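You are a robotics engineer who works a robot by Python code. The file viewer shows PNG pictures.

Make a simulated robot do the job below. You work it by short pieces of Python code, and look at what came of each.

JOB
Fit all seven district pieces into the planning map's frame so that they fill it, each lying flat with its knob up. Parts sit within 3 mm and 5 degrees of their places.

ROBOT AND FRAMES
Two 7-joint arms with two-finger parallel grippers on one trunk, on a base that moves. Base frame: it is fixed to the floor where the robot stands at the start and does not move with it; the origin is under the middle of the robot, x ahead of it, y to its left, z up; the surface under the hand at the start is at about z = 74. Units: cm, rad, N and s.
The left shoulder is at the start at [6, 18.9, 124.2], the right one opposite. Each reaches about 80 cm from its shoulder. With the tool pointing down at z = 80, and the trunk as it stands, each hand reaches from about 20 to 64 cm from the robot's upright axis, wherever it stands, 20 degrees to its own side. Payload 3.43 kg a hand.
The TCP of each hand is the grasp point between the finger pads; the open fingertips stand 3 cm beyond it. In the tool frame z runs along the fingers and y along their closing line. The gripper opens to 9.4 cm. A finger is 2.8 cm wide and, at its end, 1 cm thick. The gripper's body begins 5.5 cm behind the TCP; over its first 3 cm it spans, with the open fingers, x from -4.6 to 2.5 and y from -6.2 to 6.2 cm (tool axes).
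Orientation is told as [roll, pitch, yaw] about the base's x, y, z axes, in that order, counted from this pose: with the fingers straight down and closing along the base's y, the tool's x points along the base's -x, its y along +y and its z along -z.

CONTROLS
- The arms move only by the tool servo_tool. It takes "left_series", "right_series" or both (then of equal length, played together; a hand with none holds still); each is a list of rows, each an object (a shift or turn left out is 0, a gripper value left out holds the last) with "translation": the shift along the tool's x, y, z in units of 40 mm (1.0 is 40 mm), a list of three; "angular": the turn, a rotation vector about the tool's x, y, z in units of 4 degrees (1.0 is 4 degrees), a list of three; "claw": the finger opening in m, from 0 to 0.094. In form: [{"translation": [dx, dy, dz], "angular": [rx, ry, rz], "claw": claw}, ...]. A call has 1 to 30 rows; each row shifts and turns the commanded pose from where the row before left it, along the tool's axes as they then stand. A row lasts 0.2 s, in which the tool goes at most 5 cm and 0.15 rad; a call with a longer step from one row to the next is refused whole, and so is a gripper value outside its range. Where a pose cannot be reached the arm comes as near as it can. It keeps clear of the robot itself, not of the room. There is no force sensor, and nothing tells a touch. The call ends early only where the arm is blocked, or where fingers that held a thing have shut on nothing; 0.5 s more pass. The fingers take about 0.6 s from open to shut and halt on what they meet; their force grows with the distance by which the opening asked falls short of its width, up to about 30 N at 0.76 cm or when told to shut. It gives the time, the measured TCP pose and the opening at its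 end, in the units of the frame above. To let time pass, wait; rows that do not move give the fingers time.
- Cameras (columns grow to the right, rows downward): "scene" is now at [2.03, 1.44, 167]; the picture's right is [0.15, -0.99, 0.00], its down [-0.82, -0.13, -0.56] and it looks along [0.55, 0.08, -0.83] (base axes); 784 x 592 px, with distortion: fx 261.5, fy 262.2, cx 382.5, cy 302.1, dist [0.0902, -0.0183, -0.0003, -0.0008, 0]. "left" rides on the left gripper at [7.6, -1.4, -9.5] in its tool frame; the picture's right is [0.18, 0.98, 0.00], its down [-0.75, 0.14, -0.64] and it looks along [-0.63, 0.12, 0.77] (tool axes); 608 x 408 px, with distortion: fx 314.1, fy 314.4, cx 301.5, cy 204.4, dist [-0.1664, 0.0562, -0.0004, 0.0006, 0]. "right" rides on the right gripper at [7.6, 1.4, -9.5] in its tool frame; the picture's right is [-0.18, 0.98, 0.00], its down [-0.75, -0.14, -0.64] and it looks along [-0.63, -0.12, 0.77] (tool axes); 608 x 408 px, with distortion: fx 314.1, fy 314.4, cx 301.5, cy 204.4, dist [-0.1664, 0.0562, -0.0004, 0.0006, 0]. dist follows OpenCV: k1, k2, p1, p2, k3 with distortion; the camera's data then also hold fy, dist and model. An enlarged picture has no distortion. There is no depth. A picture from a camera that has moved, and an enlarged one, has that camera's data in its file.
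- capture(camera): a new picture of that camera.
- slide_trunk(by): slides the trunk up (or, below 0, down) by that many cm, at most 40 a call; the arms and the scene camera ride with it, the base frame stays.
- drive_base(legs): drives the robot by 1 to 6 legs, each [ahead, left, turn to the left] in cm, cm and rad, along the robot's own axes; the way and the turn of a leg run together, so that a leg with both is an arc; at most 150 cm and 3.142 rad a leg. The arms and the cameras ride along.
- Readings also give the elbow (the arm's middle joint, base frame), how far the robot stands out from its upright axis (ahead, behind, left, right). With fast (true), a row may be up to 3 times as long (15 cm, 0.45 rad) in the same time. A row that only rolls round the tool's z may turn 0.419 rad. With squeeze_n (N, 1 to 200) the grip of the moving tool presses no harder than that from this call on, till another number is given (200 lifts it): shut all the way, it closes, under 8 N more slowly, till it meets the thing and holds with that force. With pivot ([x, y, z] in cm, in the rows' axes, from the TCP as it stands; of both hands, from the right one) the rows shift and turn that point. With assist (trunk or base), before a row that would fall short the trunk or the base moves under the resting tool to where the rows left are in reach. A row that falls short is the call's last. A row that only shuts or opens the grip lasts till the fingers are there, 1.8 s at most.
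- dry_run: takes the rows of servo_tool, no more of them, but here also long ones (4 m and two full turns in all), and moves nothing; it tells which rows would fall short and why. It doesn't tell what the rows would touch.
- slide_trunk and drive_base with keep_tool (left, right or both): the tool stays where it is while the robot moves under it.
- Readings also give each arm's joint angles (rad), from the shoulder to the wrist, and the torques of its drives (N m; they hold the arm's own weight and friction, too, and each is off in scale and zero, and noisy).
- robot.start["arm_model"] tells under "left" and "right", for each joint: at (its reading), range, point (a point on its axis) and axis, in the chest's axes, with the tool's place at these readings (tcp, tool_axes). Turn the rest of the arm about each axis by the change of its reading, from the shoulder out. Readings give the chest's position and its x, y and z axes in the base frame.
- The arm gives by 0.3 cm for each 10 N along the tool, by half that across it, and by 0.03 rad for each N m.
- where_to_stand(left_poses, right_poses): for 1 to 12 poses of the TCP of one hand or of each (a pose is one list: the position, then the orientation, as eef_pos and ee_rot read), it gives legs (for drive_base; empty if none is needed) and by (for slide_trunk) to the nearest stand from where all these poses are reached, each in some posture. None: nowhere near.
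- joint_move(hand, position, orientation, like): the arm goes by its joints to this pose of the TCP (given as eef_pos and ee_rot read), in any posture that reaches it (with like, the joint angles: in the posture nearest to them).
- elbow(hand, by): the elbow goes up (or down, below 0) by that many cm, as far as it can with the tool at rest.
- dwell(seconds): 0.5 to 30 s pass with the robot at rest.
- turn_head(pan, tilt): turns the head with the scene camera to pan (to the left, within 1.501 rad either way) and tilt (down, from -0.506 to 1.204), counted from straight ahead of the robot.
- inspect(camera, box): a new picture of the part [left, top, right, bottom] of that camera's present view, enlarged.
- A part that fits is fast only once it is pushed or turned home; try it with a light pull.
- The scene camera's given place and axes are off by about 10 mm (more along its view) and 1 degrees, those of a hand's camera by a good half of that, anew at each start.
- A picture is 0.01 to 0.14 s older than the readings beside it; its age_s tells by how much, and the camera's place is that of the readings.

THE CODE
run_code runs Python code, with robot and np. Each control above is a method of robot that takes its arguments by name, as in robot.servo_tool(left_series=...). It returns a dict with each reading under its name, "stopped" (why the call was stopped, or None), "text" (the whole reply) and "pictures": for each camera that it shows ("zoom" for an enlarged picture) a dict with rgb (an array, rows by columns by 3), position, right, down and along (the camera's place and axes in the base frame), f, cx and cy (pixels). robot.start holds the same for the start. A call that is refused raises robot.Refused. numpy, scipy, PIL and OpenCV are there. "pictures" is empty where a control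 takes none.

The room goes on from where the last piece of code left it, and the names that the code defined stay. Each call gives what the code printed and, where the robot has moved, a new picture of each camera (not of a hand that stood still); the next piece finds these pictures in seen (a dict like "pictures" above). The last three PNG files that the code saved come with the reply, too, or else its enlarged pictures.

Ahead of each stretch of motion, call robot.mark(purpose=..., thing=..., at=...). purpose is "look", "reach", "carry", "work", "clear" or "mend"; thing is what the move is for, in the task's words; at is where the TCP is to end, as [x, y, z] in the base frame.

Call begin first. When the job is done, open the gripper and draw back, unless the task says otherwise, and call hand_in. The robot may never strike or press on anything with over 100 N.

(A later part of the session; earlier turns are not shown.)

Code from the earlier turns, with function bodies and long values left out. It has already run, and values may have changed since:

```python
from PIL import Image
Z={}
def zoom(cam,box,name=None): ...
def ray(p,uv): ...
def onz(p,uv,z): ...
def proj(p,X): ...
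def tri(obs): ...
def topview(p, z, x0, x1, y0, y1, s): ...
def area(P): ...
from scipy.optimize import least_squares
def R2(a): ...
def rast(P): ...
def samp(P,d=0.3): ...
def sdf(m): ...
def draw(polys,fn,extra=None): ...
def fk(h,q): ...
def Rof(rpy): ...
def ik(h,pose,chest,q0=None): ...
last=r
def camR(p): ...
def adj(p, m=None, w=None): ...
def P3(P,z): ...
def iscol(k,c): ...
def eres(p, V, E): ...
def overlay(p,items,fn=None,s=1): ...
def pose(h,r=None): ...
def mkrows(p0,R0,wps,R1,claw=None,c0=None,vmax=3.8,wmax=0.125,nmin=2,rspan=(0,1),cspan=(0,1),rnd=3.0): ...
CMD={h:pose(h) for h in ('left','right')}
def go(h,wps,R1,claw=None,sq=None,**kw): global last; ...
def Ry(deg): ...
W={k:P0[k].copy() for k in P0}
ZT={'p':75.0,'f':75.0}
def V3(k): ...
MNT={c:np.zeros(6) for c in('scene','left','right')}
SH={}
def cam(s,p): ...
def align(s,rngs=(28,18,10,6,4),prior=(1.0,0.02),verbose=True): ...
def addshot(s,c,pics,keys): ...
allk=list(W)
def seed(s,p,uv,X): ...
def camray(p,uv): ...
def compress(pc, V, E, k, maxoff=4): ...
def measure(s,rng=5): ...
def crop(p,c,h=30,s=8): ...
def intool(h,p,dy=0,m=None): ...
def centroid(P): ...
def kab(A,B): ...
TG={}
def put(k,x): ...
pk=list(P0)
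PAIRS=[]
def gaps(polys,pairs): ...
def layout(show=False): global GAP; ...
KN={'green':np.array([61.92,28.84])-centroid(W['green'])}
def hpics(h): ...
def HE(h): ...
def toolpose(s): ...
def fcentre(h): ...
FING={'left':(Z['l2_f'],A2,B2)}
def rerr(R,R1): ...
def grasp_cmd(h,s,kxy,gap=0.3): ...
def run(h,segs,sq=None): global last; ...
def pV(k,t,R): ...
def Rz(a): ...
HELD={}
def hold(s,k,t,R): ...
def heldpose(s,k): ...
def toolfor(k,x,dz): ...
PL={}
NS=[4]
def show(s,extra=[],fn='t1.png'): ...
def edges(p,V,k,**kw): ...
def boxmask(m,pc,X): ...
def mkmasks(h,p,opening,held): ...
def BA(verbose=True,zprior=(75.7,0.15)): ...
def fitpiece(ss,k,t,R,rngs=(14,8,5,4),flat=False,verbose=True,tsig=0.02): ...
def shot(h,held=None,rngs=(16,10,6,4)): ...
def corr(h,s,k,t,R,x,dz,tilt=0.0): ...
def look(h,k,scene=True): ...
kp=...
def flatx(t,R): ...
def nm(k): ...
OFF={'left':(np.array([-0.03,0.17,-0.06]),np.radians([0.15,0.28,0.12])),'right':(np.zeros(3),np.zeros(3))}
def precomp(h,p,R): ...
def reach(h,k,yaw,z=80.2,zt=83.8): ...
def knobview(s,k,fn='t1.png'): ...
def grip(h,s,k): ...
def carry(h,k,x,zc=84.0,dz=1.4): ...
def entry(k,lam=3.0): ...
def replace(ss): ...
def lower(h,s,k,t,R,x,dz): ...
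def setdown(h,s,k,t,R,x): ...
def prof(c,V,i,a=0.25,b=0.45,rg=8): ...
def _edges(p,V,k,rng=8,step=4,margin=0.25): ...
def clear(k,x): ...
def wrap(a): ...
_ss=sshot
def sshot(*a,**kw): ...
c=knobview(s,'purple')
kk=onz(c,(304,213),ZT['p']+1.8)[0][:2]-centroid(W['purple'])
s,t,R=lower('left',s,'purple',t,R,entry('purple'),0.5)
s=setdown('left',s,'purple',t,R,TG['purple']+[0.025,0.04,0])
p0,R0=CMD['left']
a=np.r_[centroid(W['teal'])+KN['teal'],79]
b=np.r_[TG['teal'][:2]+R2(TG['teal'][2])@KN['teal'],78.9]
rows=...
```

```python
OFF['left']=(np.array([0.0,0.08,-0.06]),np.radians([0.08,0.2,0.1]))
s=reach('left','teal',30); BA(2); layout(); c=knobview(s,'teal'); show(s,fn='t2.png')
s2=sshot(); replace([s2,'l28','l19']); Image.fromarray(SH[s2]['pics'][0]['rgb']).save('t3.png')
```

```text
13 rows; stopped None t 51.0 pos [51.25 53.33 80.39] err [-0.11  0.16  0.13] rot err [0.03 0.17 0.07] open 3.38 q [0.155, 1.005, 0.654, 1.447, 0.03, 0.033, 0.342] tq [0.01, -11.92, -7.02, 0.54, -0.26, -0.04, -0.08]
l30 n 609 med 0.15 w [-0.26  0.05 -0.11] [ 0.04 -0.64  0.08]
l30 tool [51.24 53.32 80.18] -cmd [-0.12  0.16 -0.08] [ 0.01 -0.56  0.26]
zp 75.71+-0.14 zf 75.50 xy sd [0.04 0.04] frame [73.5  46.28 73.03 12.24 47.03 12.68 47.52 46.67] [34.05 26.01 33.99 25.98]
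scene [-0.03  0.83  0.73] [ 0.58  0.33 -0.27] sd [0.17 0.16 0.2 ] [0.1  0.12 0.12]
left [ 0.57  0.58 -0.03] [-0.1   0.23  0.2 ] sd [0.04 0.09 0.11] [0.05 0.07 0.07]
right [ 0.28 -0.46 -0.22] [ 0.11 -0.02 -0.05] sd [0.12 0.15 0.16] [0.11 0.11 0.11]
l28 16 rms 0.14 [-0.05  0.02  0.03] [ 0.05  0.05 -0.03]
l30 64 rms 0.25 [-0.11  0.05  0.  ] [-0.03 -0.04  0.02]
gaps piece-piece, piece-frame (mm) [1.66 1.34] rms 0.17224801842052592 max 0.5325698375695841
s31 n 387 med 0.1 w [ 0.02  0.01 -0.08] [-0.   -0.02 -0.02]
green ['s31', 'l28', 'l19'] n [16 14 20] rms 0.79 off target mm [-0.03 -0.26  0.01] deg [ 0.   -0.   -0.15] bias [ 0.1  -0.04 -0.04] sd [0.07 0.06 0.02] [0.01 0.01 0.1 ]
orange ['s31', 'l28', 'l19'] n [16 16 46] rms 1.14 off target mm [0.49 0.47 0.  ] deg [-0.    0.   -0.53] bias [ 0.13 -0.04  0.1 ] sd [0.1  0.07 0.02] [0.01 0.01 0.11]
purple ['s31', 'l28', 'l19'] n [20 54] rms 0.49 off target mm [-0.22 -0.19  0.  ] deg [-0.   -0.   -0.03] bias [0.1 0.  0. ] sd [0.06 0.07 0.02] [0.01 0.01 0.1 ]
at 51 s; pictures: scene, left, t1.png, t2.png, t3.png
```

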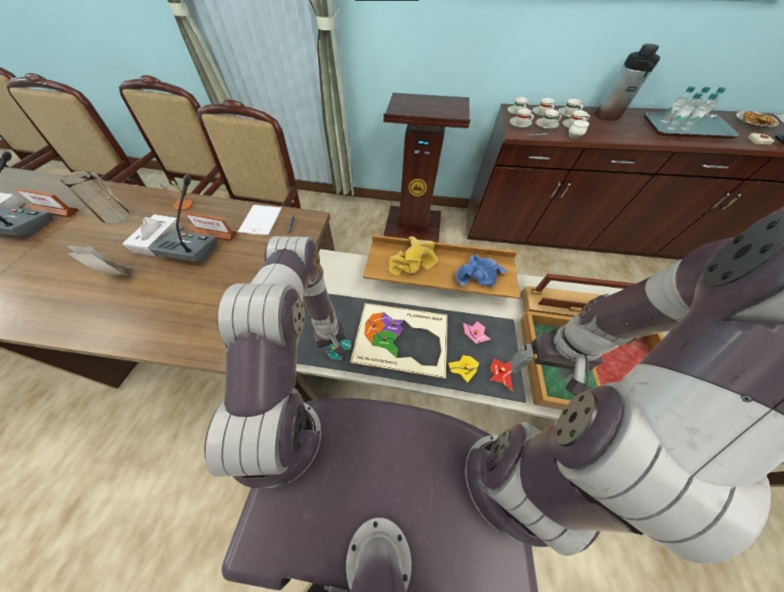

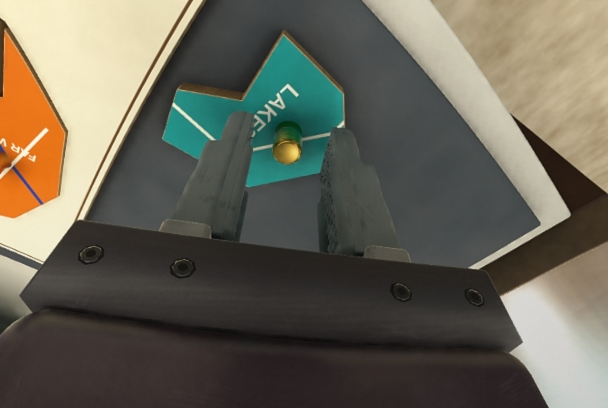

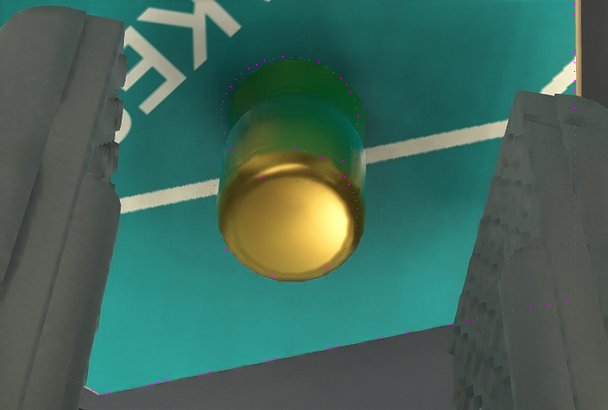

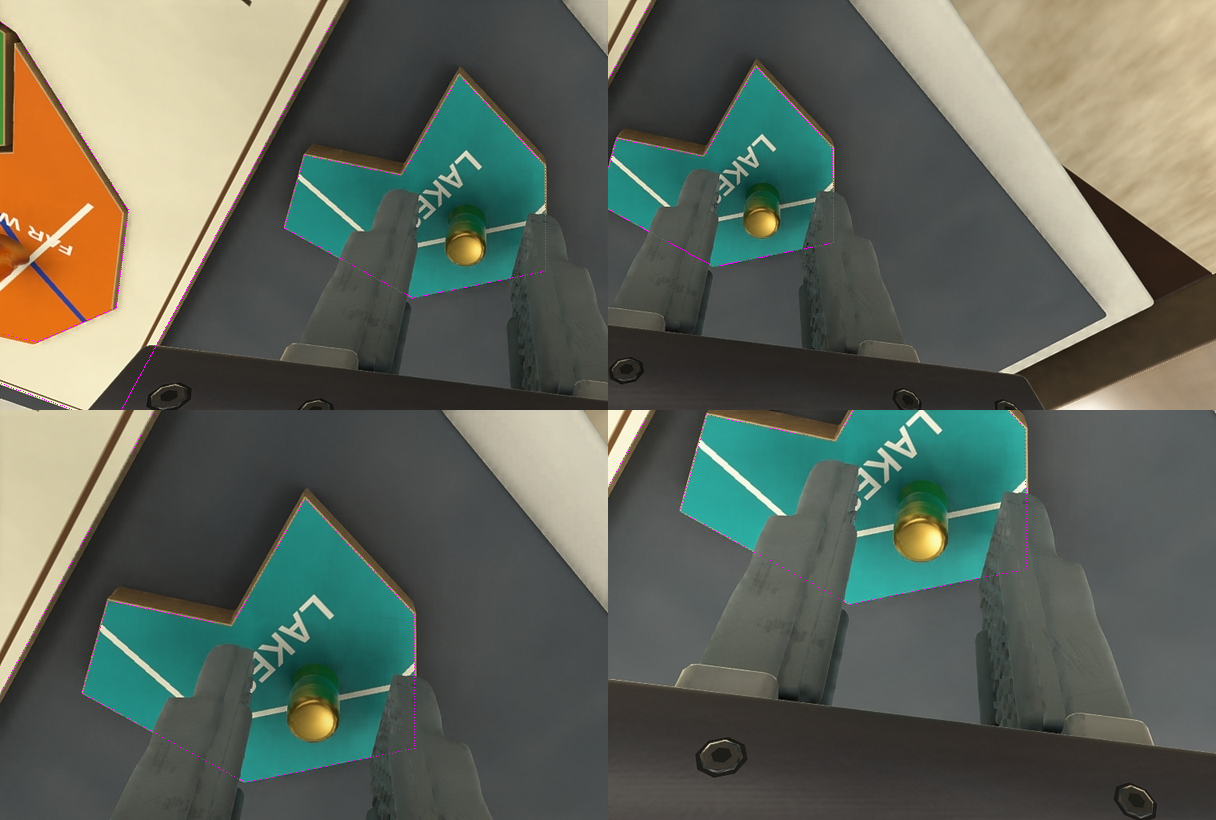

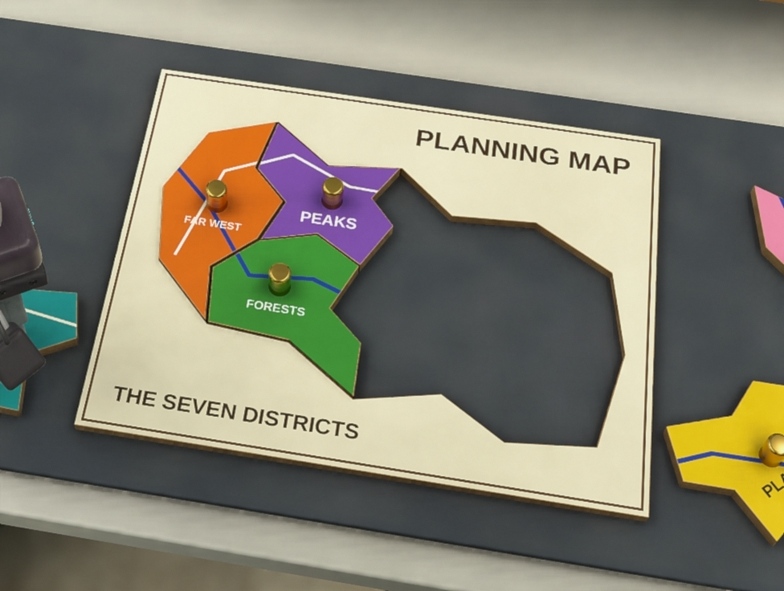

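```python
def refine(s):
    S_=SH[s]; ob=S_['obs']; p=S_['pics'][0]
    A=np.array([V3(k)[i] for k,i,q,w in ob]);B=np.array([V3(k)[(i+1)%len(W[k])] for k,i,q,w in ob]);D=np.array([o[2] for o in ob]);wt=np.array([o[3] for o in ob])
    sig=np.array([.1,.1,.1,.002,.002,.002])
    def f(w):
        c=adj(p,MNT[S_['cam']],w); N=np.cross(A-c['position'],B-c['position']); N/=np.linalg.norm(N,axis=1,keepdims=True)
        return np.r_[np.sum(N*(D@camR(c).T),1)*wt,w/sig]
    so=least_squares(f,S_['w'],loss='soft_l1',f_scale=2,x_scale=sig); S_['w']=so.x
    print(s,'refined',len(ob),np.sqrt(np.mean(so.fun[:-6]**2)).round(2),so.x[:3],np.degrees(so.x[3:]))
def shot(h,held=None,rngs=(16,10,6,4)):
    NS[0]+=1; s=h[0]+str(NS[0]); pics=hpics(h)
    for p in pics: mkmasks(h,p,last[h+'_opening'],held)
    addshot(s,h,pics,[k for k in allk if k not in HELD and k!=held]); align(s,rngs=rngs,prior=(0.05,0.0007),verbose=False); measure(s); refine(s)
    tp,tR=toolpose(s); print(s,'tool',tp,'-cmd',tp-CMD[h][0],rerr(tR,CMD[h][1])); SH[s]['cmd']=CMD[h]; return s
kk=onz(c,(291,219),ZT['p']+1.8)[0][:2]-centroid(W['teal']); print(KN['teal'],kk); KN['teal']=(kk+KN['teal'])/2
grip('left',s,'teal')
OFF['left']=(np.array([-0.02,-0.05,-0.05]),np.radians([0.12,0.15,0.3]))
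s,t,R=carry('left','teal',TG['teal']+[-0.02,0.02,0],zc=84.6)
show(s,[pV('teal',t,R)]); Image.fromarray(SH['s%d'%NS[0]]['pics'][0]['rgb']).save('t2.png')
```

```text
[-0.7   0.98] [-0.68  1.09]
3 rows; stopped None t 52.7 pos [51.48 53.28 79.25] err [0.01 0.17 0.21] rot err [-0.11  0.14  0.12] open 1.28 q [0.154, 1.047, 0.648, 1.408, 0.03, 0.04, 0.342] tq [0.3, -11.35, -7.16, 0.42, -0.26, 0.22, -0.11]
l32 refined 12 0.17 [0.03 0.06 0.03] [ 0.01 -0.01  0.04]
l32 tool [51.48 53.27 79.11] -cmd [0.01 0.16 0.06] [-0.2   0.08  0.15]
teal ['l32'] n [54] rms 0.11 off target mm [-85.63 335.68   0.47] deg [-0.08  0.12 84.3 ] bias [-0.] sd [0.21 0.14 0.43] [0.31 0.35 0.16]
teal ['l32'] n [54] rms 0.22 off target mm [-85.39 335.8    0.  ] deg [-0.    0.   84.29] bias [0.1] sd [0.08 0.07 0.02] [0.01 0.01 0.16]
moved by grip mm [ 0.35 -0.66  0.  ] [-0.   -0.   -0.02]
in tool [-0.01 -1.23  3.4 ] [  0.14  -0.03 -30.07]
19 rows; stopped None t 57.6 pos [61.57 19.62 80.5 ] err [-0.07  0.2  -0.06] rot err [-0.13  0.13  0.28] open 1.28 q [-0.579, 1.545, 0.161, 0.707, 0.003, 0.73, -0.368] tq [0.27, -15.49, -10.15, -2.27, -0.22, 0.18, -0.18]
l33 refined 46 0.45 [-0.04 -0.01 -0.04] [ 0.02 -0.07  0.12]
l33 tool [61.49 19.53 80.47] -cmd [-0.15  0.12 -0.08] [-0.06  0.12  0.39]
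teal ['l33'] n [54] rms 0.14 off target mm [-1.63  1.97 13.98] deg [-0.15  0.03  0.09] bias [-0.03] sd [0.15 0.2  0.4 ] [0.2  0.2  0.16]
s34 n 265 med 0.1 w [ 0.03  0.02 -0.08] [-0.01 -0.01 -0.02]
teal ['l33', 's34'] n [54 12] rms 0.19 off target mm [-1.62  1.98 14.03] deg [-0.12  0.05  0.08] bias [-0.03 -0.06] sd [0.12 0.13 0.29] [0.2  0.2  0.15]
slip mm [ 0.29  0.   -0.35] [0.04 0.1  0.01]
at 58 s; pictures: scene, left, t1.png, t2.png
```

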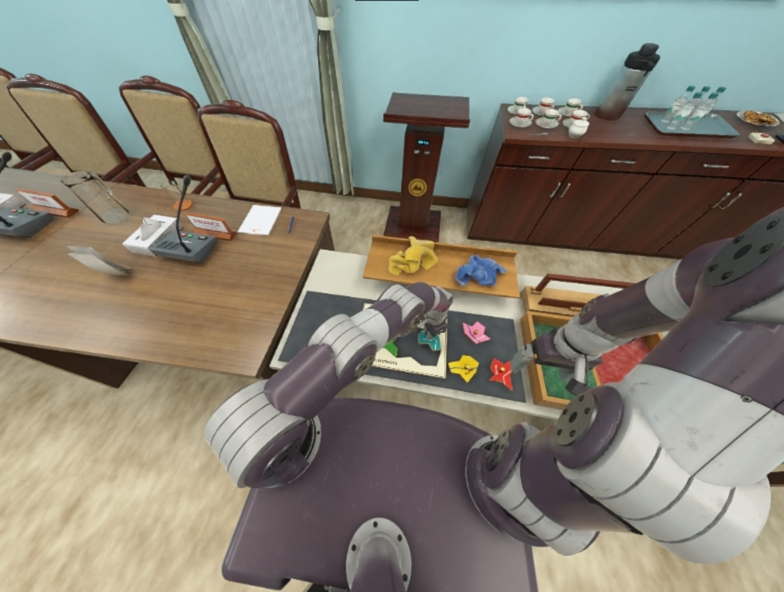

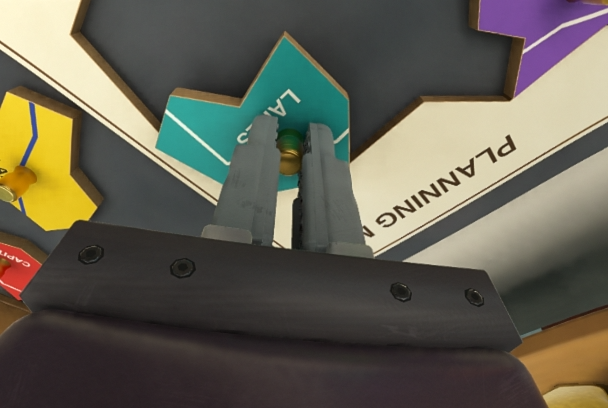

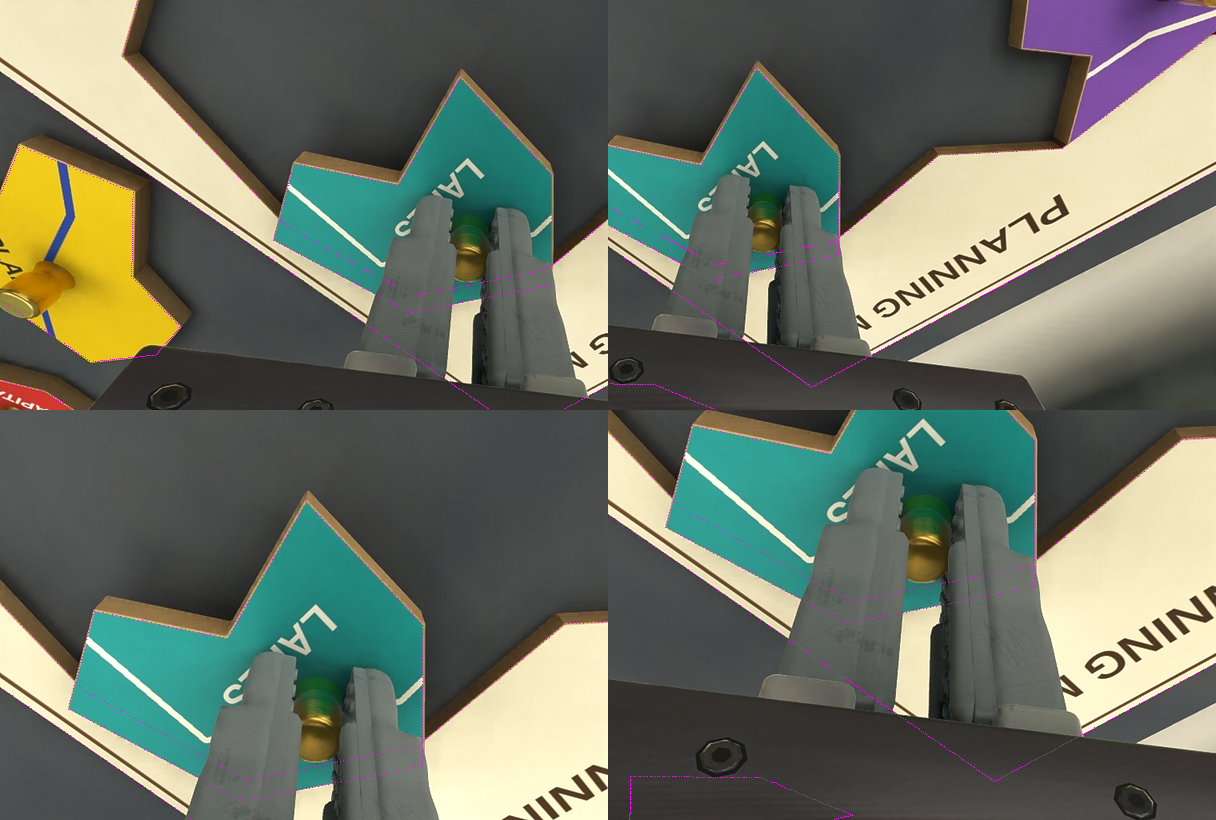

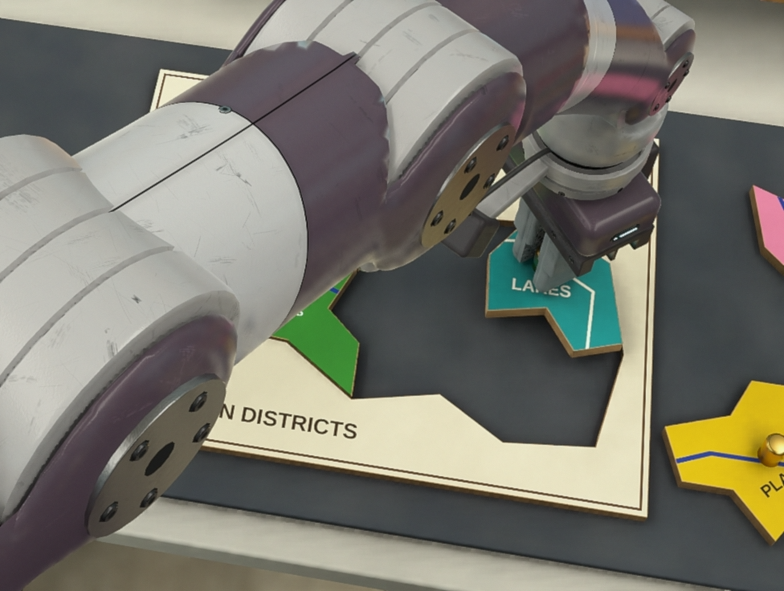

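```python
s,t,R=lower('left',s,'teal',t,R,TG['teal']+[-0.04,0.04,0],0.4)
```

```text
5 rows; stopped None t 59.1 pos [61.76 19.45 79.53] err [-0.    0.19 -0.02] rot err [-0.08  0.16  0.36] open 1.28 q [-0.579, 1.614, 0.126, 0.644, 0.003, 0.757, -0.367] tq [0.0, -15.03, -10.03, -2.47, -0.22, 0.0, -0.09]
l35 refined 36 0.47 [-0.04 -0.03 -0.01] [-0.05 -0.03 -0.03]
l35 tool [61.71 19.35 79.43] -cmd [-0.05  0.09 -0.13] [-0.07  0.12  0.46]
teal ['l35'] n [54] rms 0.14 off target mm [0.54 0.13 3.54] deg [-0.16  0.02  0.08] bias [-0.03] sd [0.15 0.2  0.4 ] [0.2  0.2  0.16]
s36 n 263 med 0.1 w [ 0.03  0.01 -0.09] [-0.01 -0.01 -0.02]
teal ['l35', 's36'] n [54 12] rms 0.17 off target mm [0.55 0.14 3.6 ] deg [-0.14  0.04  0.07] bias [-0.03 -0.03] sd [0.12 0.13 0.29] [0.2  0.19 0.15]
slip mm [ 0.31  0.   -0.37] [0.03 0.08 0.01]
clear [0.54 0.47 0.96 0.9 ]
at 59 s; pictures: scene, left, t2.png, t1.png
```

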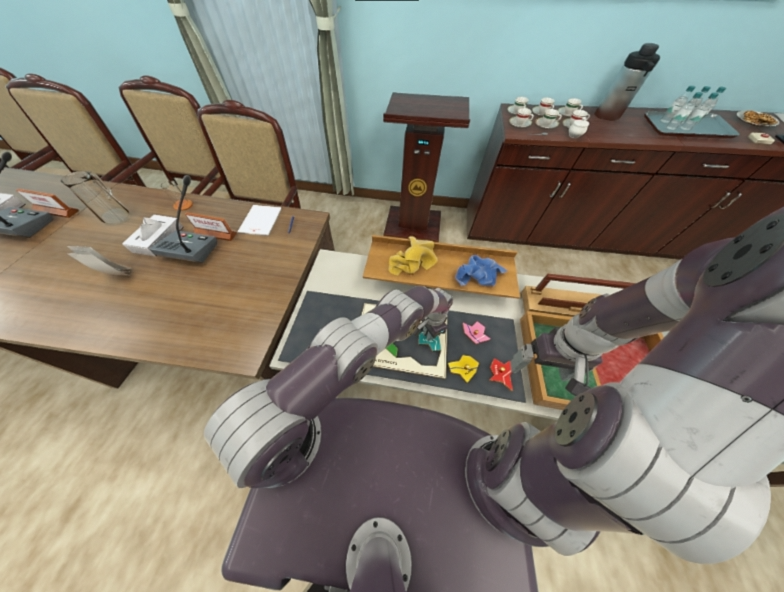

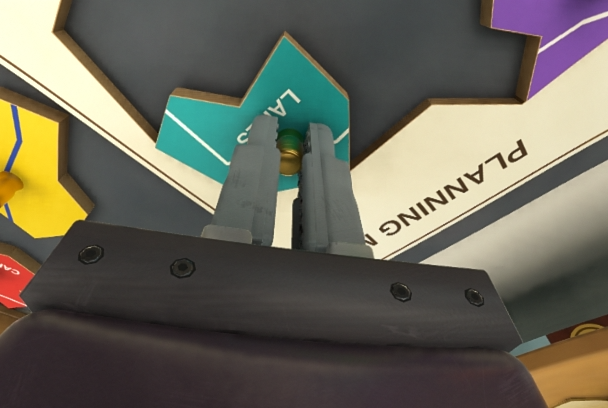

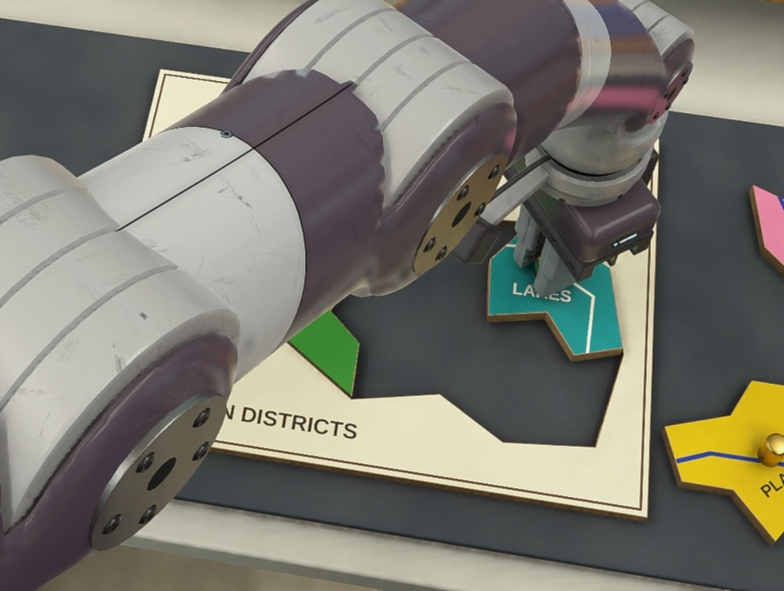

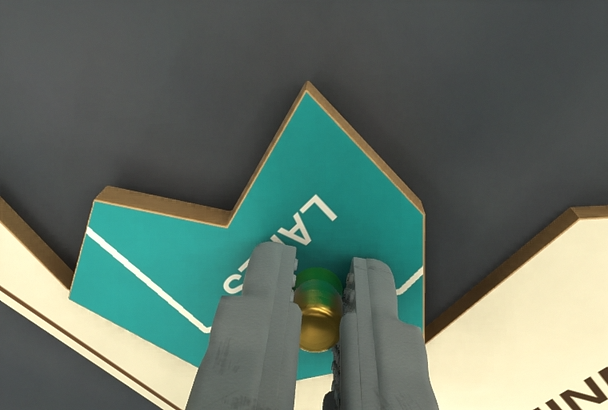

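```python
s=setdown('left',s,'teal',t,R,TG['teal']+[0.05,-0.035,0]); print({k:(v[:2]*10,np.degrees(v[2]).round(2)) for k,v in PL.items()}); s_teal=s
Z['rf_a']=zoom('right',[140,140,260,220]); Z['rf_b']=zoom('right',[360,100,480,180]); print(last['right_opening'])
Image.fromarray(np.hstack([Z['rf_a']['rgb'],Z['rf_b']['rgb']])).save('t3.png')
```

```text
4 rows; stopped None t 60.2 pos [61.86 19.35 79.28] err [0.1  0.14 0.11] rot err [ 0.08  0.13 -0.09] open 3.35 q [-0.581, 1.646, 0.106, 0.614, 0.003, 0.777, -0.375] tq [0.21, -15.49, -9.65, -2.19, -0.2, -0.03, -0.13]
l37 refined 34 0.46 [-0.15 -0.04 -0.03] [ 0.   -0.01 -0.04]
l37 tool [61.77 19.25 79.1 ] -cmd [ 0.01  0.04 -0.08] [0.05 0.25 0.02]
teal ['l37'] n [52] rms 0.11 off target mm [ 0.66 -0.42 -0.24] deg [ 0.01  0.01 -0.04] bias [-0.02] sd [0.15 0.21 0.43] [0.34 0.3  0.17]
s38 n 262 med 0.11 w [ 0.03  0.02 -0.1 ] [-0.01 -0.02 -0.01]
teal ['l37', 's38'] n [52 12] rms 0.35 off target mm [ 0.75 -0.54 -0.44] deg [-0.02  0.12 -0.09] bias [0.04 0.04] sd [0.13 0.15 0.32] [0.31 0.28 0.15]
green ['l37', 's38'] n [0 6] rms 1.1 off target mm [-1.06 -0.31  0.  ] deg [-0.   -0.   -0.54] bias [0.   0.31] sd [0.56 1.   0.02] [0.01 0.01 1.29]
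orange too few edges
purple ['l37', 's38'] n [8] rms 0.26 off target mm [-0.63 -0.31 -0.  ] deg [0.   0.   0.36] bias [-0.06  0.  ] sd [0.28 0.17 0.02] [0.01 0.01 0.36]
teal ['l37', 's38'] n [52 12] rms 0.4 off target mm [ 0.6  -0.37 -0.  ] deg [ 0.   -0.   -0.05] bias [-0.06  0.02] sd [0.07 0.08 0.02] [0.01 0.01 0.14]
{'green': (array([-1.06, -0.31]), np.float64(-0.54)), 'orange': (array([0.49, 0.47]), np.float64(-0.53)), 'purple': (array([-0.63, -0.31]), np.float64(0.36)), 'teal': (array([ 0.6 , -0.37]), np.float64(-0.05))}
9.38
at 60 s; pictures: scene, left, t2.png, t1.png, t3.png
```

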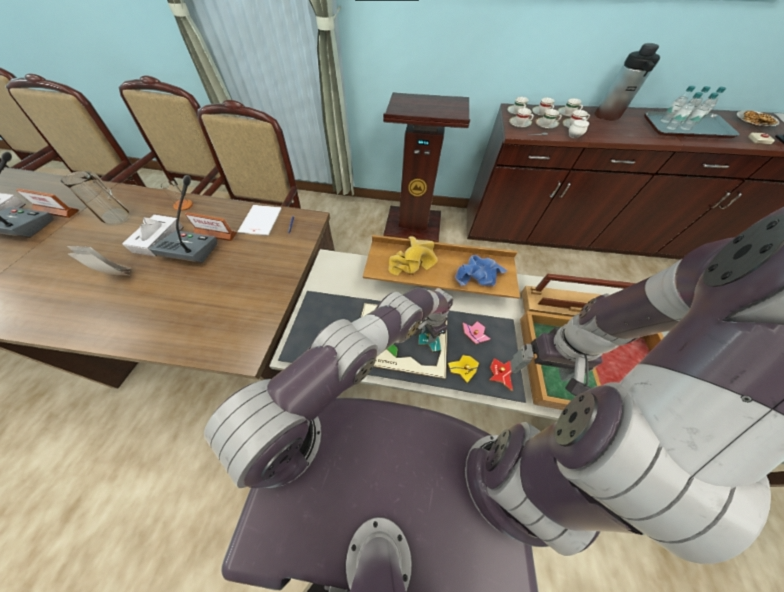

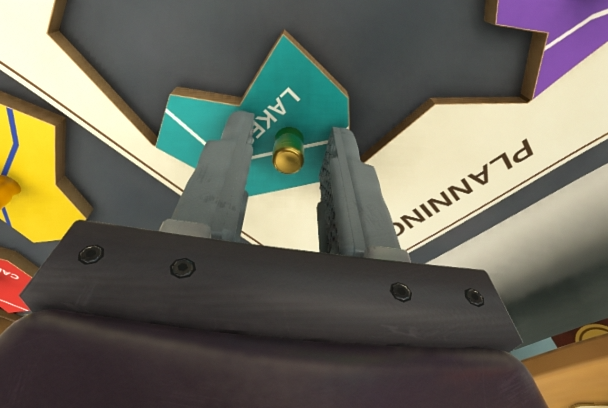

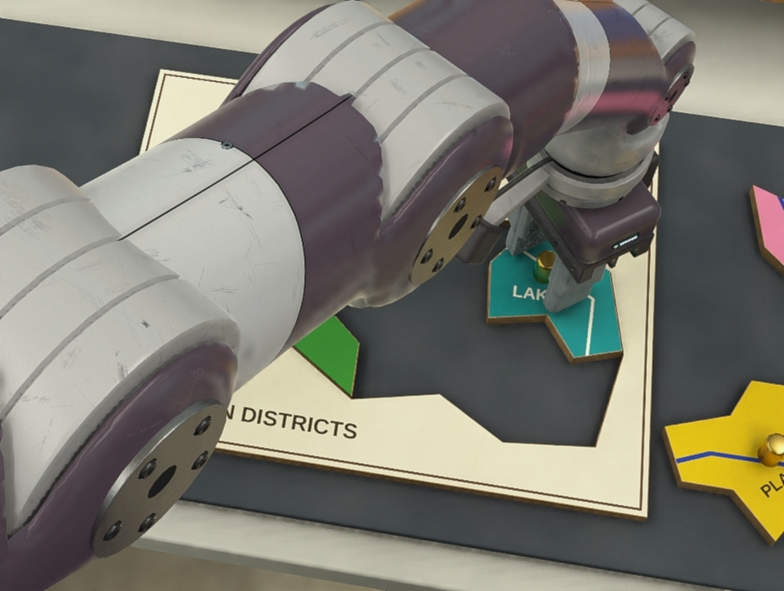

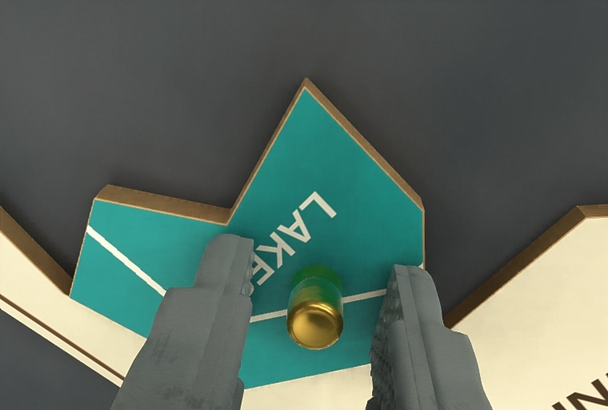

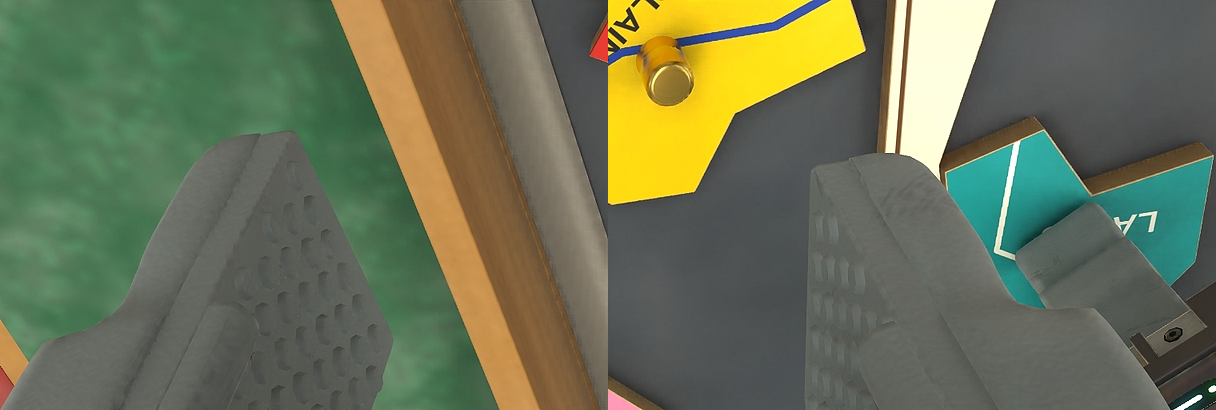

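```python
print('box corner',tri([(cam('s0',Z['s_r']),(692,51)),(cam('s1',Z['s1_r']),(707,36))]))
assert tri([(cam('s0',Z['s_r']),(692,51)),(cam('s1',Z['s1_r']),(707,36))])[0][2]<82.5
print(onz(intool('right',Z['rf_a']),(294,132),3),onz(intool('right',Z['rf_b']),(812-608,167),3))
robot.mark(purpose='clear',thing=nm('teal'),at=[48,58,97])
p0,R0=CMD['left']
run('left',[('m',[np.r_[p0[:2],85.5],[48,58,97]],R0,dict(rnd=3,vmax=4.2))])
robot.mark(purpose='reach',thing=nm('red'),at=[*(centroid(W['red'])+KN['red']),79.0])
CMD['right']=(np.array([41.33,-2.12,108.6]),Rof([-0.0015,0.002,-0.003])); print(last['right_eef_pos'],last['right_ee_rot'])
kxy=centroid(W['red'])+KN['red']
run('right',[('m',[np.r_[kxy,87],np.r_[kxy,81.0]],Ry(-40),dict(claw=0.034,cspan=(0.1,1),rspan=(0,.9),rnd=3,vmax=3.4))])
def hpics(h):
    return [zoom(h,b) for b in (([0,0,230,260],[380,0,608,290],[130,0,440,208],[130,90,440,298]) if h=='left' else ([0,0,230,330],[380,0,608,300],[150,0,460,208],[150,100,460,308]))]
s=shot('right',rngs=(24,16,10,6,4)); BA(2); layout(); c=knobview(s,'red'); show(s,fn='t2.png')
s2=sshot(); replace([s2,'l28','l19',s_teal]); Image.fromarray(SH[s2]['pics'][0]['rgb']).save('t3.png')
```

```text
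box corner (array([ 76.3 , -16.62,  80.2 ]), [0.03, 0.03])
[[ 1.33 -4.74  3.  ]] [[1.34 4.87 3.  ]]
16 rows; stopped None t 64.3 pos [47.86 57.93 97.27] err [-0.14 -0.07  0.27] rot err [ 0.07 -0.15  0.03] open 3.35 q [0.323, 0.415, 0.649, 1.861, 0.0, 0.215, -1.276] tq [0.17, -9.24, -7.98, -0.43, -0.24, 0.08, -0.12]
[41.36, -2.12, 108.53] [-0.002, 0.002, -0.003]
13 rows; stopped None t 67.9 pos [52.57 -6.14 81.1 ] err [-0.08 -0.01  0.1 ] rot err [ 0.25 -0.06  0.12] open 3.38 q [0.447, 1.103, 0.473, 1.389, 0.026, 0.176, 0.218] tq [0.05, -15.41, -7.21, -2.46, -0.19, -0.1, 0.04]
r39 refined 94 0.58 [-0.13  0.06 -0.03] [ 0.15 -0.1   0.01]
r39 tool [52.46 -6.15 80.97] -cmd [-0.19 -0.02 -0.03] [0.16 0.02 0.26]
zp 75.71+-0.14 zf 75.50 xy sd [0.04 0.04] frame [73.51 46.28 73.05 12.27 47.06 12.66 47.52 46.65] [34.02 26.   33.99 25.99]
scene [0.03 0.86 0.74] [ 0.6   0.31 -0.3 ] sd [0.15 0.16 0.18] [0.1  0.11 0.11]
left [ 0.55  0.59 -0.03] [-0.09  0.27  0.17] sd [0.03 0.09 0.11] [0.05 0.06 0.06]
right [ 0.25 -0.51 -0.23] [ 0.09  0.04 -0.04] sd [0.09 0.12 0.13] [0.09 0.09 0.09]
l37 34 rms 0.22 [-0.11 -0.04 -0.02] [ 0.02  0.02 -0.05]
r39 94 rms 0.29 [-0.05  0.05 -0.01] [ 0.08 -0.06  0.  ]
gaps piece-piece, piece-frame (mm) [1.62 1.35] rms 0.16995923695170248 max 0.5231585347756394
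s40 n 309 med 0.11 w [ 0.01  0.   -0.11] [ 0.   -0.03 -0.02]
green ['s40', 'l28', 'l19', 'l37'] n [16 14 20] rms 0.85 off target mm [-0.06 -0.33  0.02] deg [ 0.   -0.   -0.12] bias [ 0.08 -0.03 -0.04  0.  ] sd [0.07 0.06 0.02] [0.01 0.01 0.1 ]
orange ['s40', 'l28', 'l19', 'l37'] n [14 16 46] rms 1.01 off target mm [0.5  0.44 0.  ] deg [ 0.   0.  -0.5] bias [ 0.05 -0.04  0.13  0.  ] sd [0.1  0.07 0.02] [0.01 0.01 0.11]
purple ['s40', 'l28', 'l19', 'l37'] n [20 52  0  8] rms 0.49 off target mm [-0.18 -0.29 -0.  ] deg [-0.   -0.   -0.13] bias [ 0.1   0.01  0.   -0.09] sd [0.06 0.07 0.02] [0.01 0.01 0.09]
teal ['s40', 'l28', 'l19', 'l37'] n [14  0  0 52] rms 0.33 off target mm [ 0.66 -0.29 -0.  ] deg [0.   0.   0.01] bias [ 0.01  0.    0.   -0.06] sd [0.06 0.07 0.02] [0.01 0.01 0.13]
at 68 s; pictures: scene, right, left, t1.png, t2.png, t3.png
```

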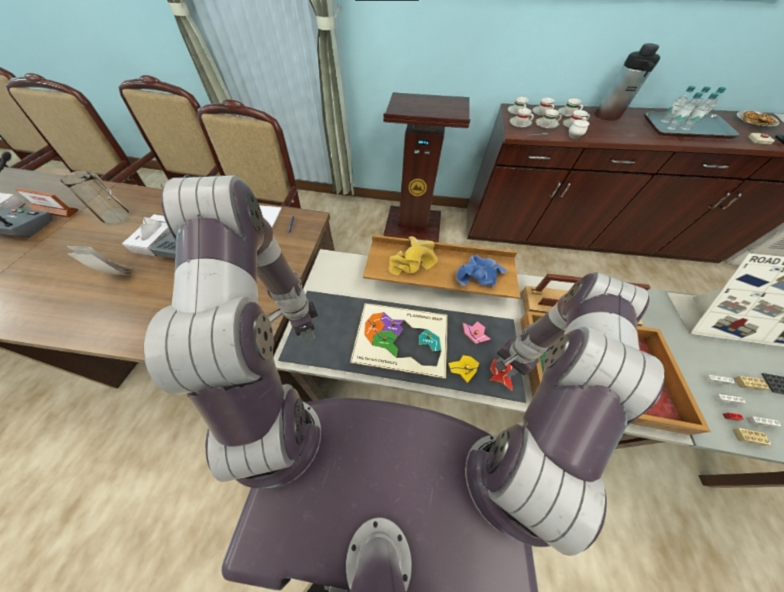

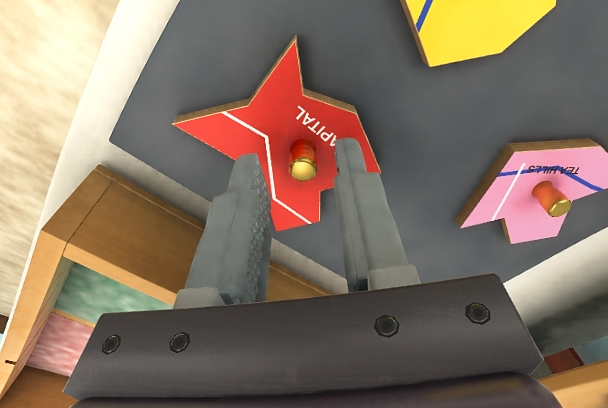

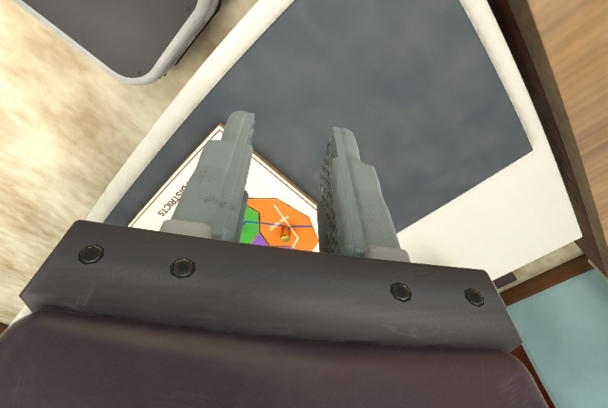

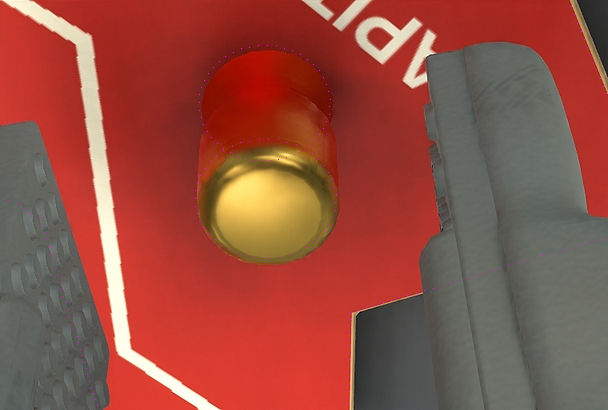

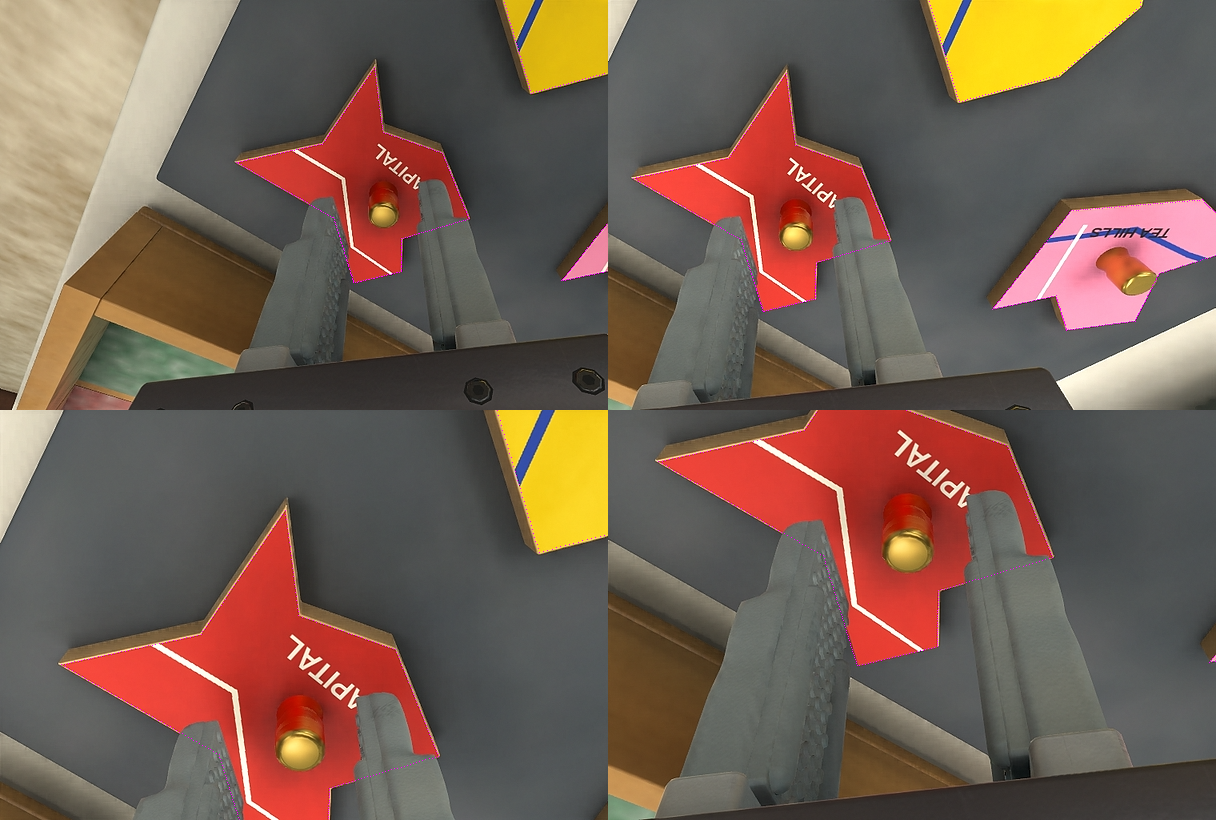

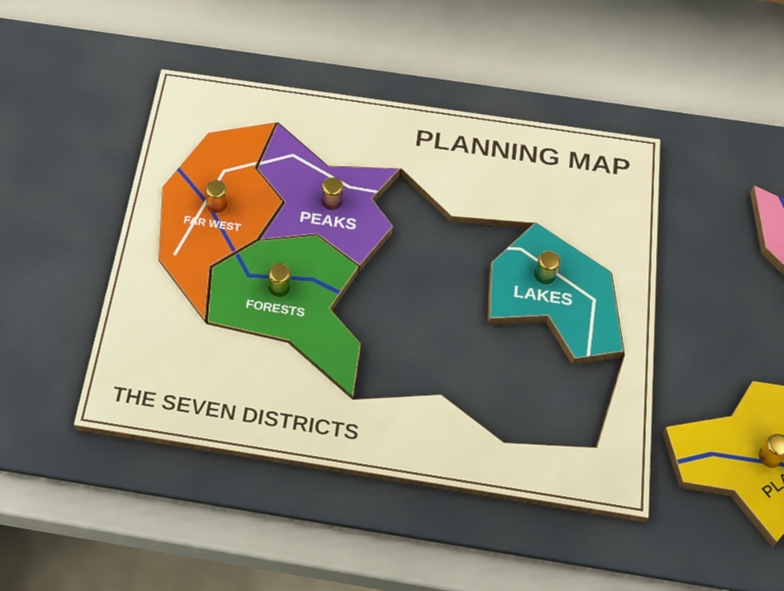

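```python
a,b=(37,122),(426,54)
T1=tri([(intool('right',Z['rf_a'],9.38/2),(294,132)),(intool('right',c,3.38/2),a)]); T2=tri([(intool('right',Z['rf_b'],-9.38/2),(204,167)),(intool('right',c,-3.38/2),b)])
print(T1,T2); FING['right']=(c,a,b); print(fcentre('right'))
assert abs((T1[0][2]+T2[0][2])/2-3)<0.2
kk=onz(c,(268,204),ZT['p']+1.8)[0][:2]-centroid(W['red']); print(KN['red'],kk); KN['red']=(kk+KN['red'])/2
grip('right',s,'red')
OFF['right']=(np.array([-0.05,0.0,-0.04]),np.radians([0.1,0.1,0.1]))
s,t,R=carry('right','red',entry('red'),zc=84.6)
show(s,[pV('red',t,R)]); Image.fromarray(SH['s%d'%NS[0]]['pics'][0]['rgb']).save('t2.png')
```

```text
(array([1.45, 0.01, 2.89]), [0.0, 0.0]) (array([1.44, 0.15, 2.94]), [0.01, 0.01])
[-0.02  0.06  3.  ]
[0.17 0.65] [0.24 0.61]
3 rows; stopped None t 69.7 pos [52.69 -6.11 79.12] err [-0.09  0.05  0.1 ] rot err [ 0.04  0.09 -0.16] open 1.26 q [0.445, 1.173, 0.464, 1.333, 0.0, 0.171, 0.253] tq [0.32, -15.48, -7.31, -2.7, -0.14, -0.03, -0.01]
r41 refined 30 0.18 [-0.1   0.02 -0.02] [-0.    0.    0.01]
r41 tool [52.63 -6.24 79.05] -cmd [-0.15 -0.08  0.03] [-0.16  0.2  -0.13]
red ['r41'] n [56] rms 0.1 off target mm [-104.17 -332.48    0.58] deg [ -0.17   0.13 -90.31] bias [0.02] sd [0.23 0.29 0.57] [0.27 0.24 0.16]
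red ['r41'] n [56] rms 0.17 off target mm [-103.94 -332.76    0.  ] deg [ -0.     0.   -90.19] bias [0.12] sd [0.07 0.08 0.02] [0.01 0.01 0.1 ]
moved by grip mm [-0.54 -0.79  0.  ] [-0.    0.   -0.18]
in tool [-0.28 -0.58  3.34] [ 0.25 -0.15 39.95]
entry [-0.1  -0.15] 0.1 min clear 0.5742138197049778
19 rows; stopped None t 74.5 pos [62.02 26.48 80.61] err [-0.24 -0.07  0.12] rot err [-0.24 -0.14 -0.15] open 1.26 q [-0.36, 1.33, 0.291, 1.044, -0.024, 0.469, -0.492] tq [0.57, -17.07, -8.99, -4.08, -0.2, -0.1, -0.01]
r42 refined 8 0.1 [ 0.22  0.03 -0.09] [-0.   -0.03 -0.03]
r42 tool [62.09 26.67 80.51] -cmd [-0.17  0.12  0.02] [-0.44 -0.26 -0.29]
red ['r42'] n [56] rms 0.15 off target mm [-1.36  0.45 15.29] deg [-0.67 -0.43 -0.38] bias [0.04] sd [0.28 0.21 0.52] [0.18 0.19 0.14]
s43 n 272 med 0.45 w [-0.01 -1.93  1.47] [1.22 0.27 0.26]
red ['r42', 's43'] n [56 12] rms 1.42 off target mm [-1.01  0.62 14.86] deg [-0.66 -0.29 -0.31] bias [ 0.17 -0.58] sd [0.25 0.17 0.45] [0.17 0.18 0.14]
slip mm [ 0.02 -0.1  -0.17] [0.02 0.13 0.01]
at 74 s; pictures: scene, right, t1.png, t2.png
```

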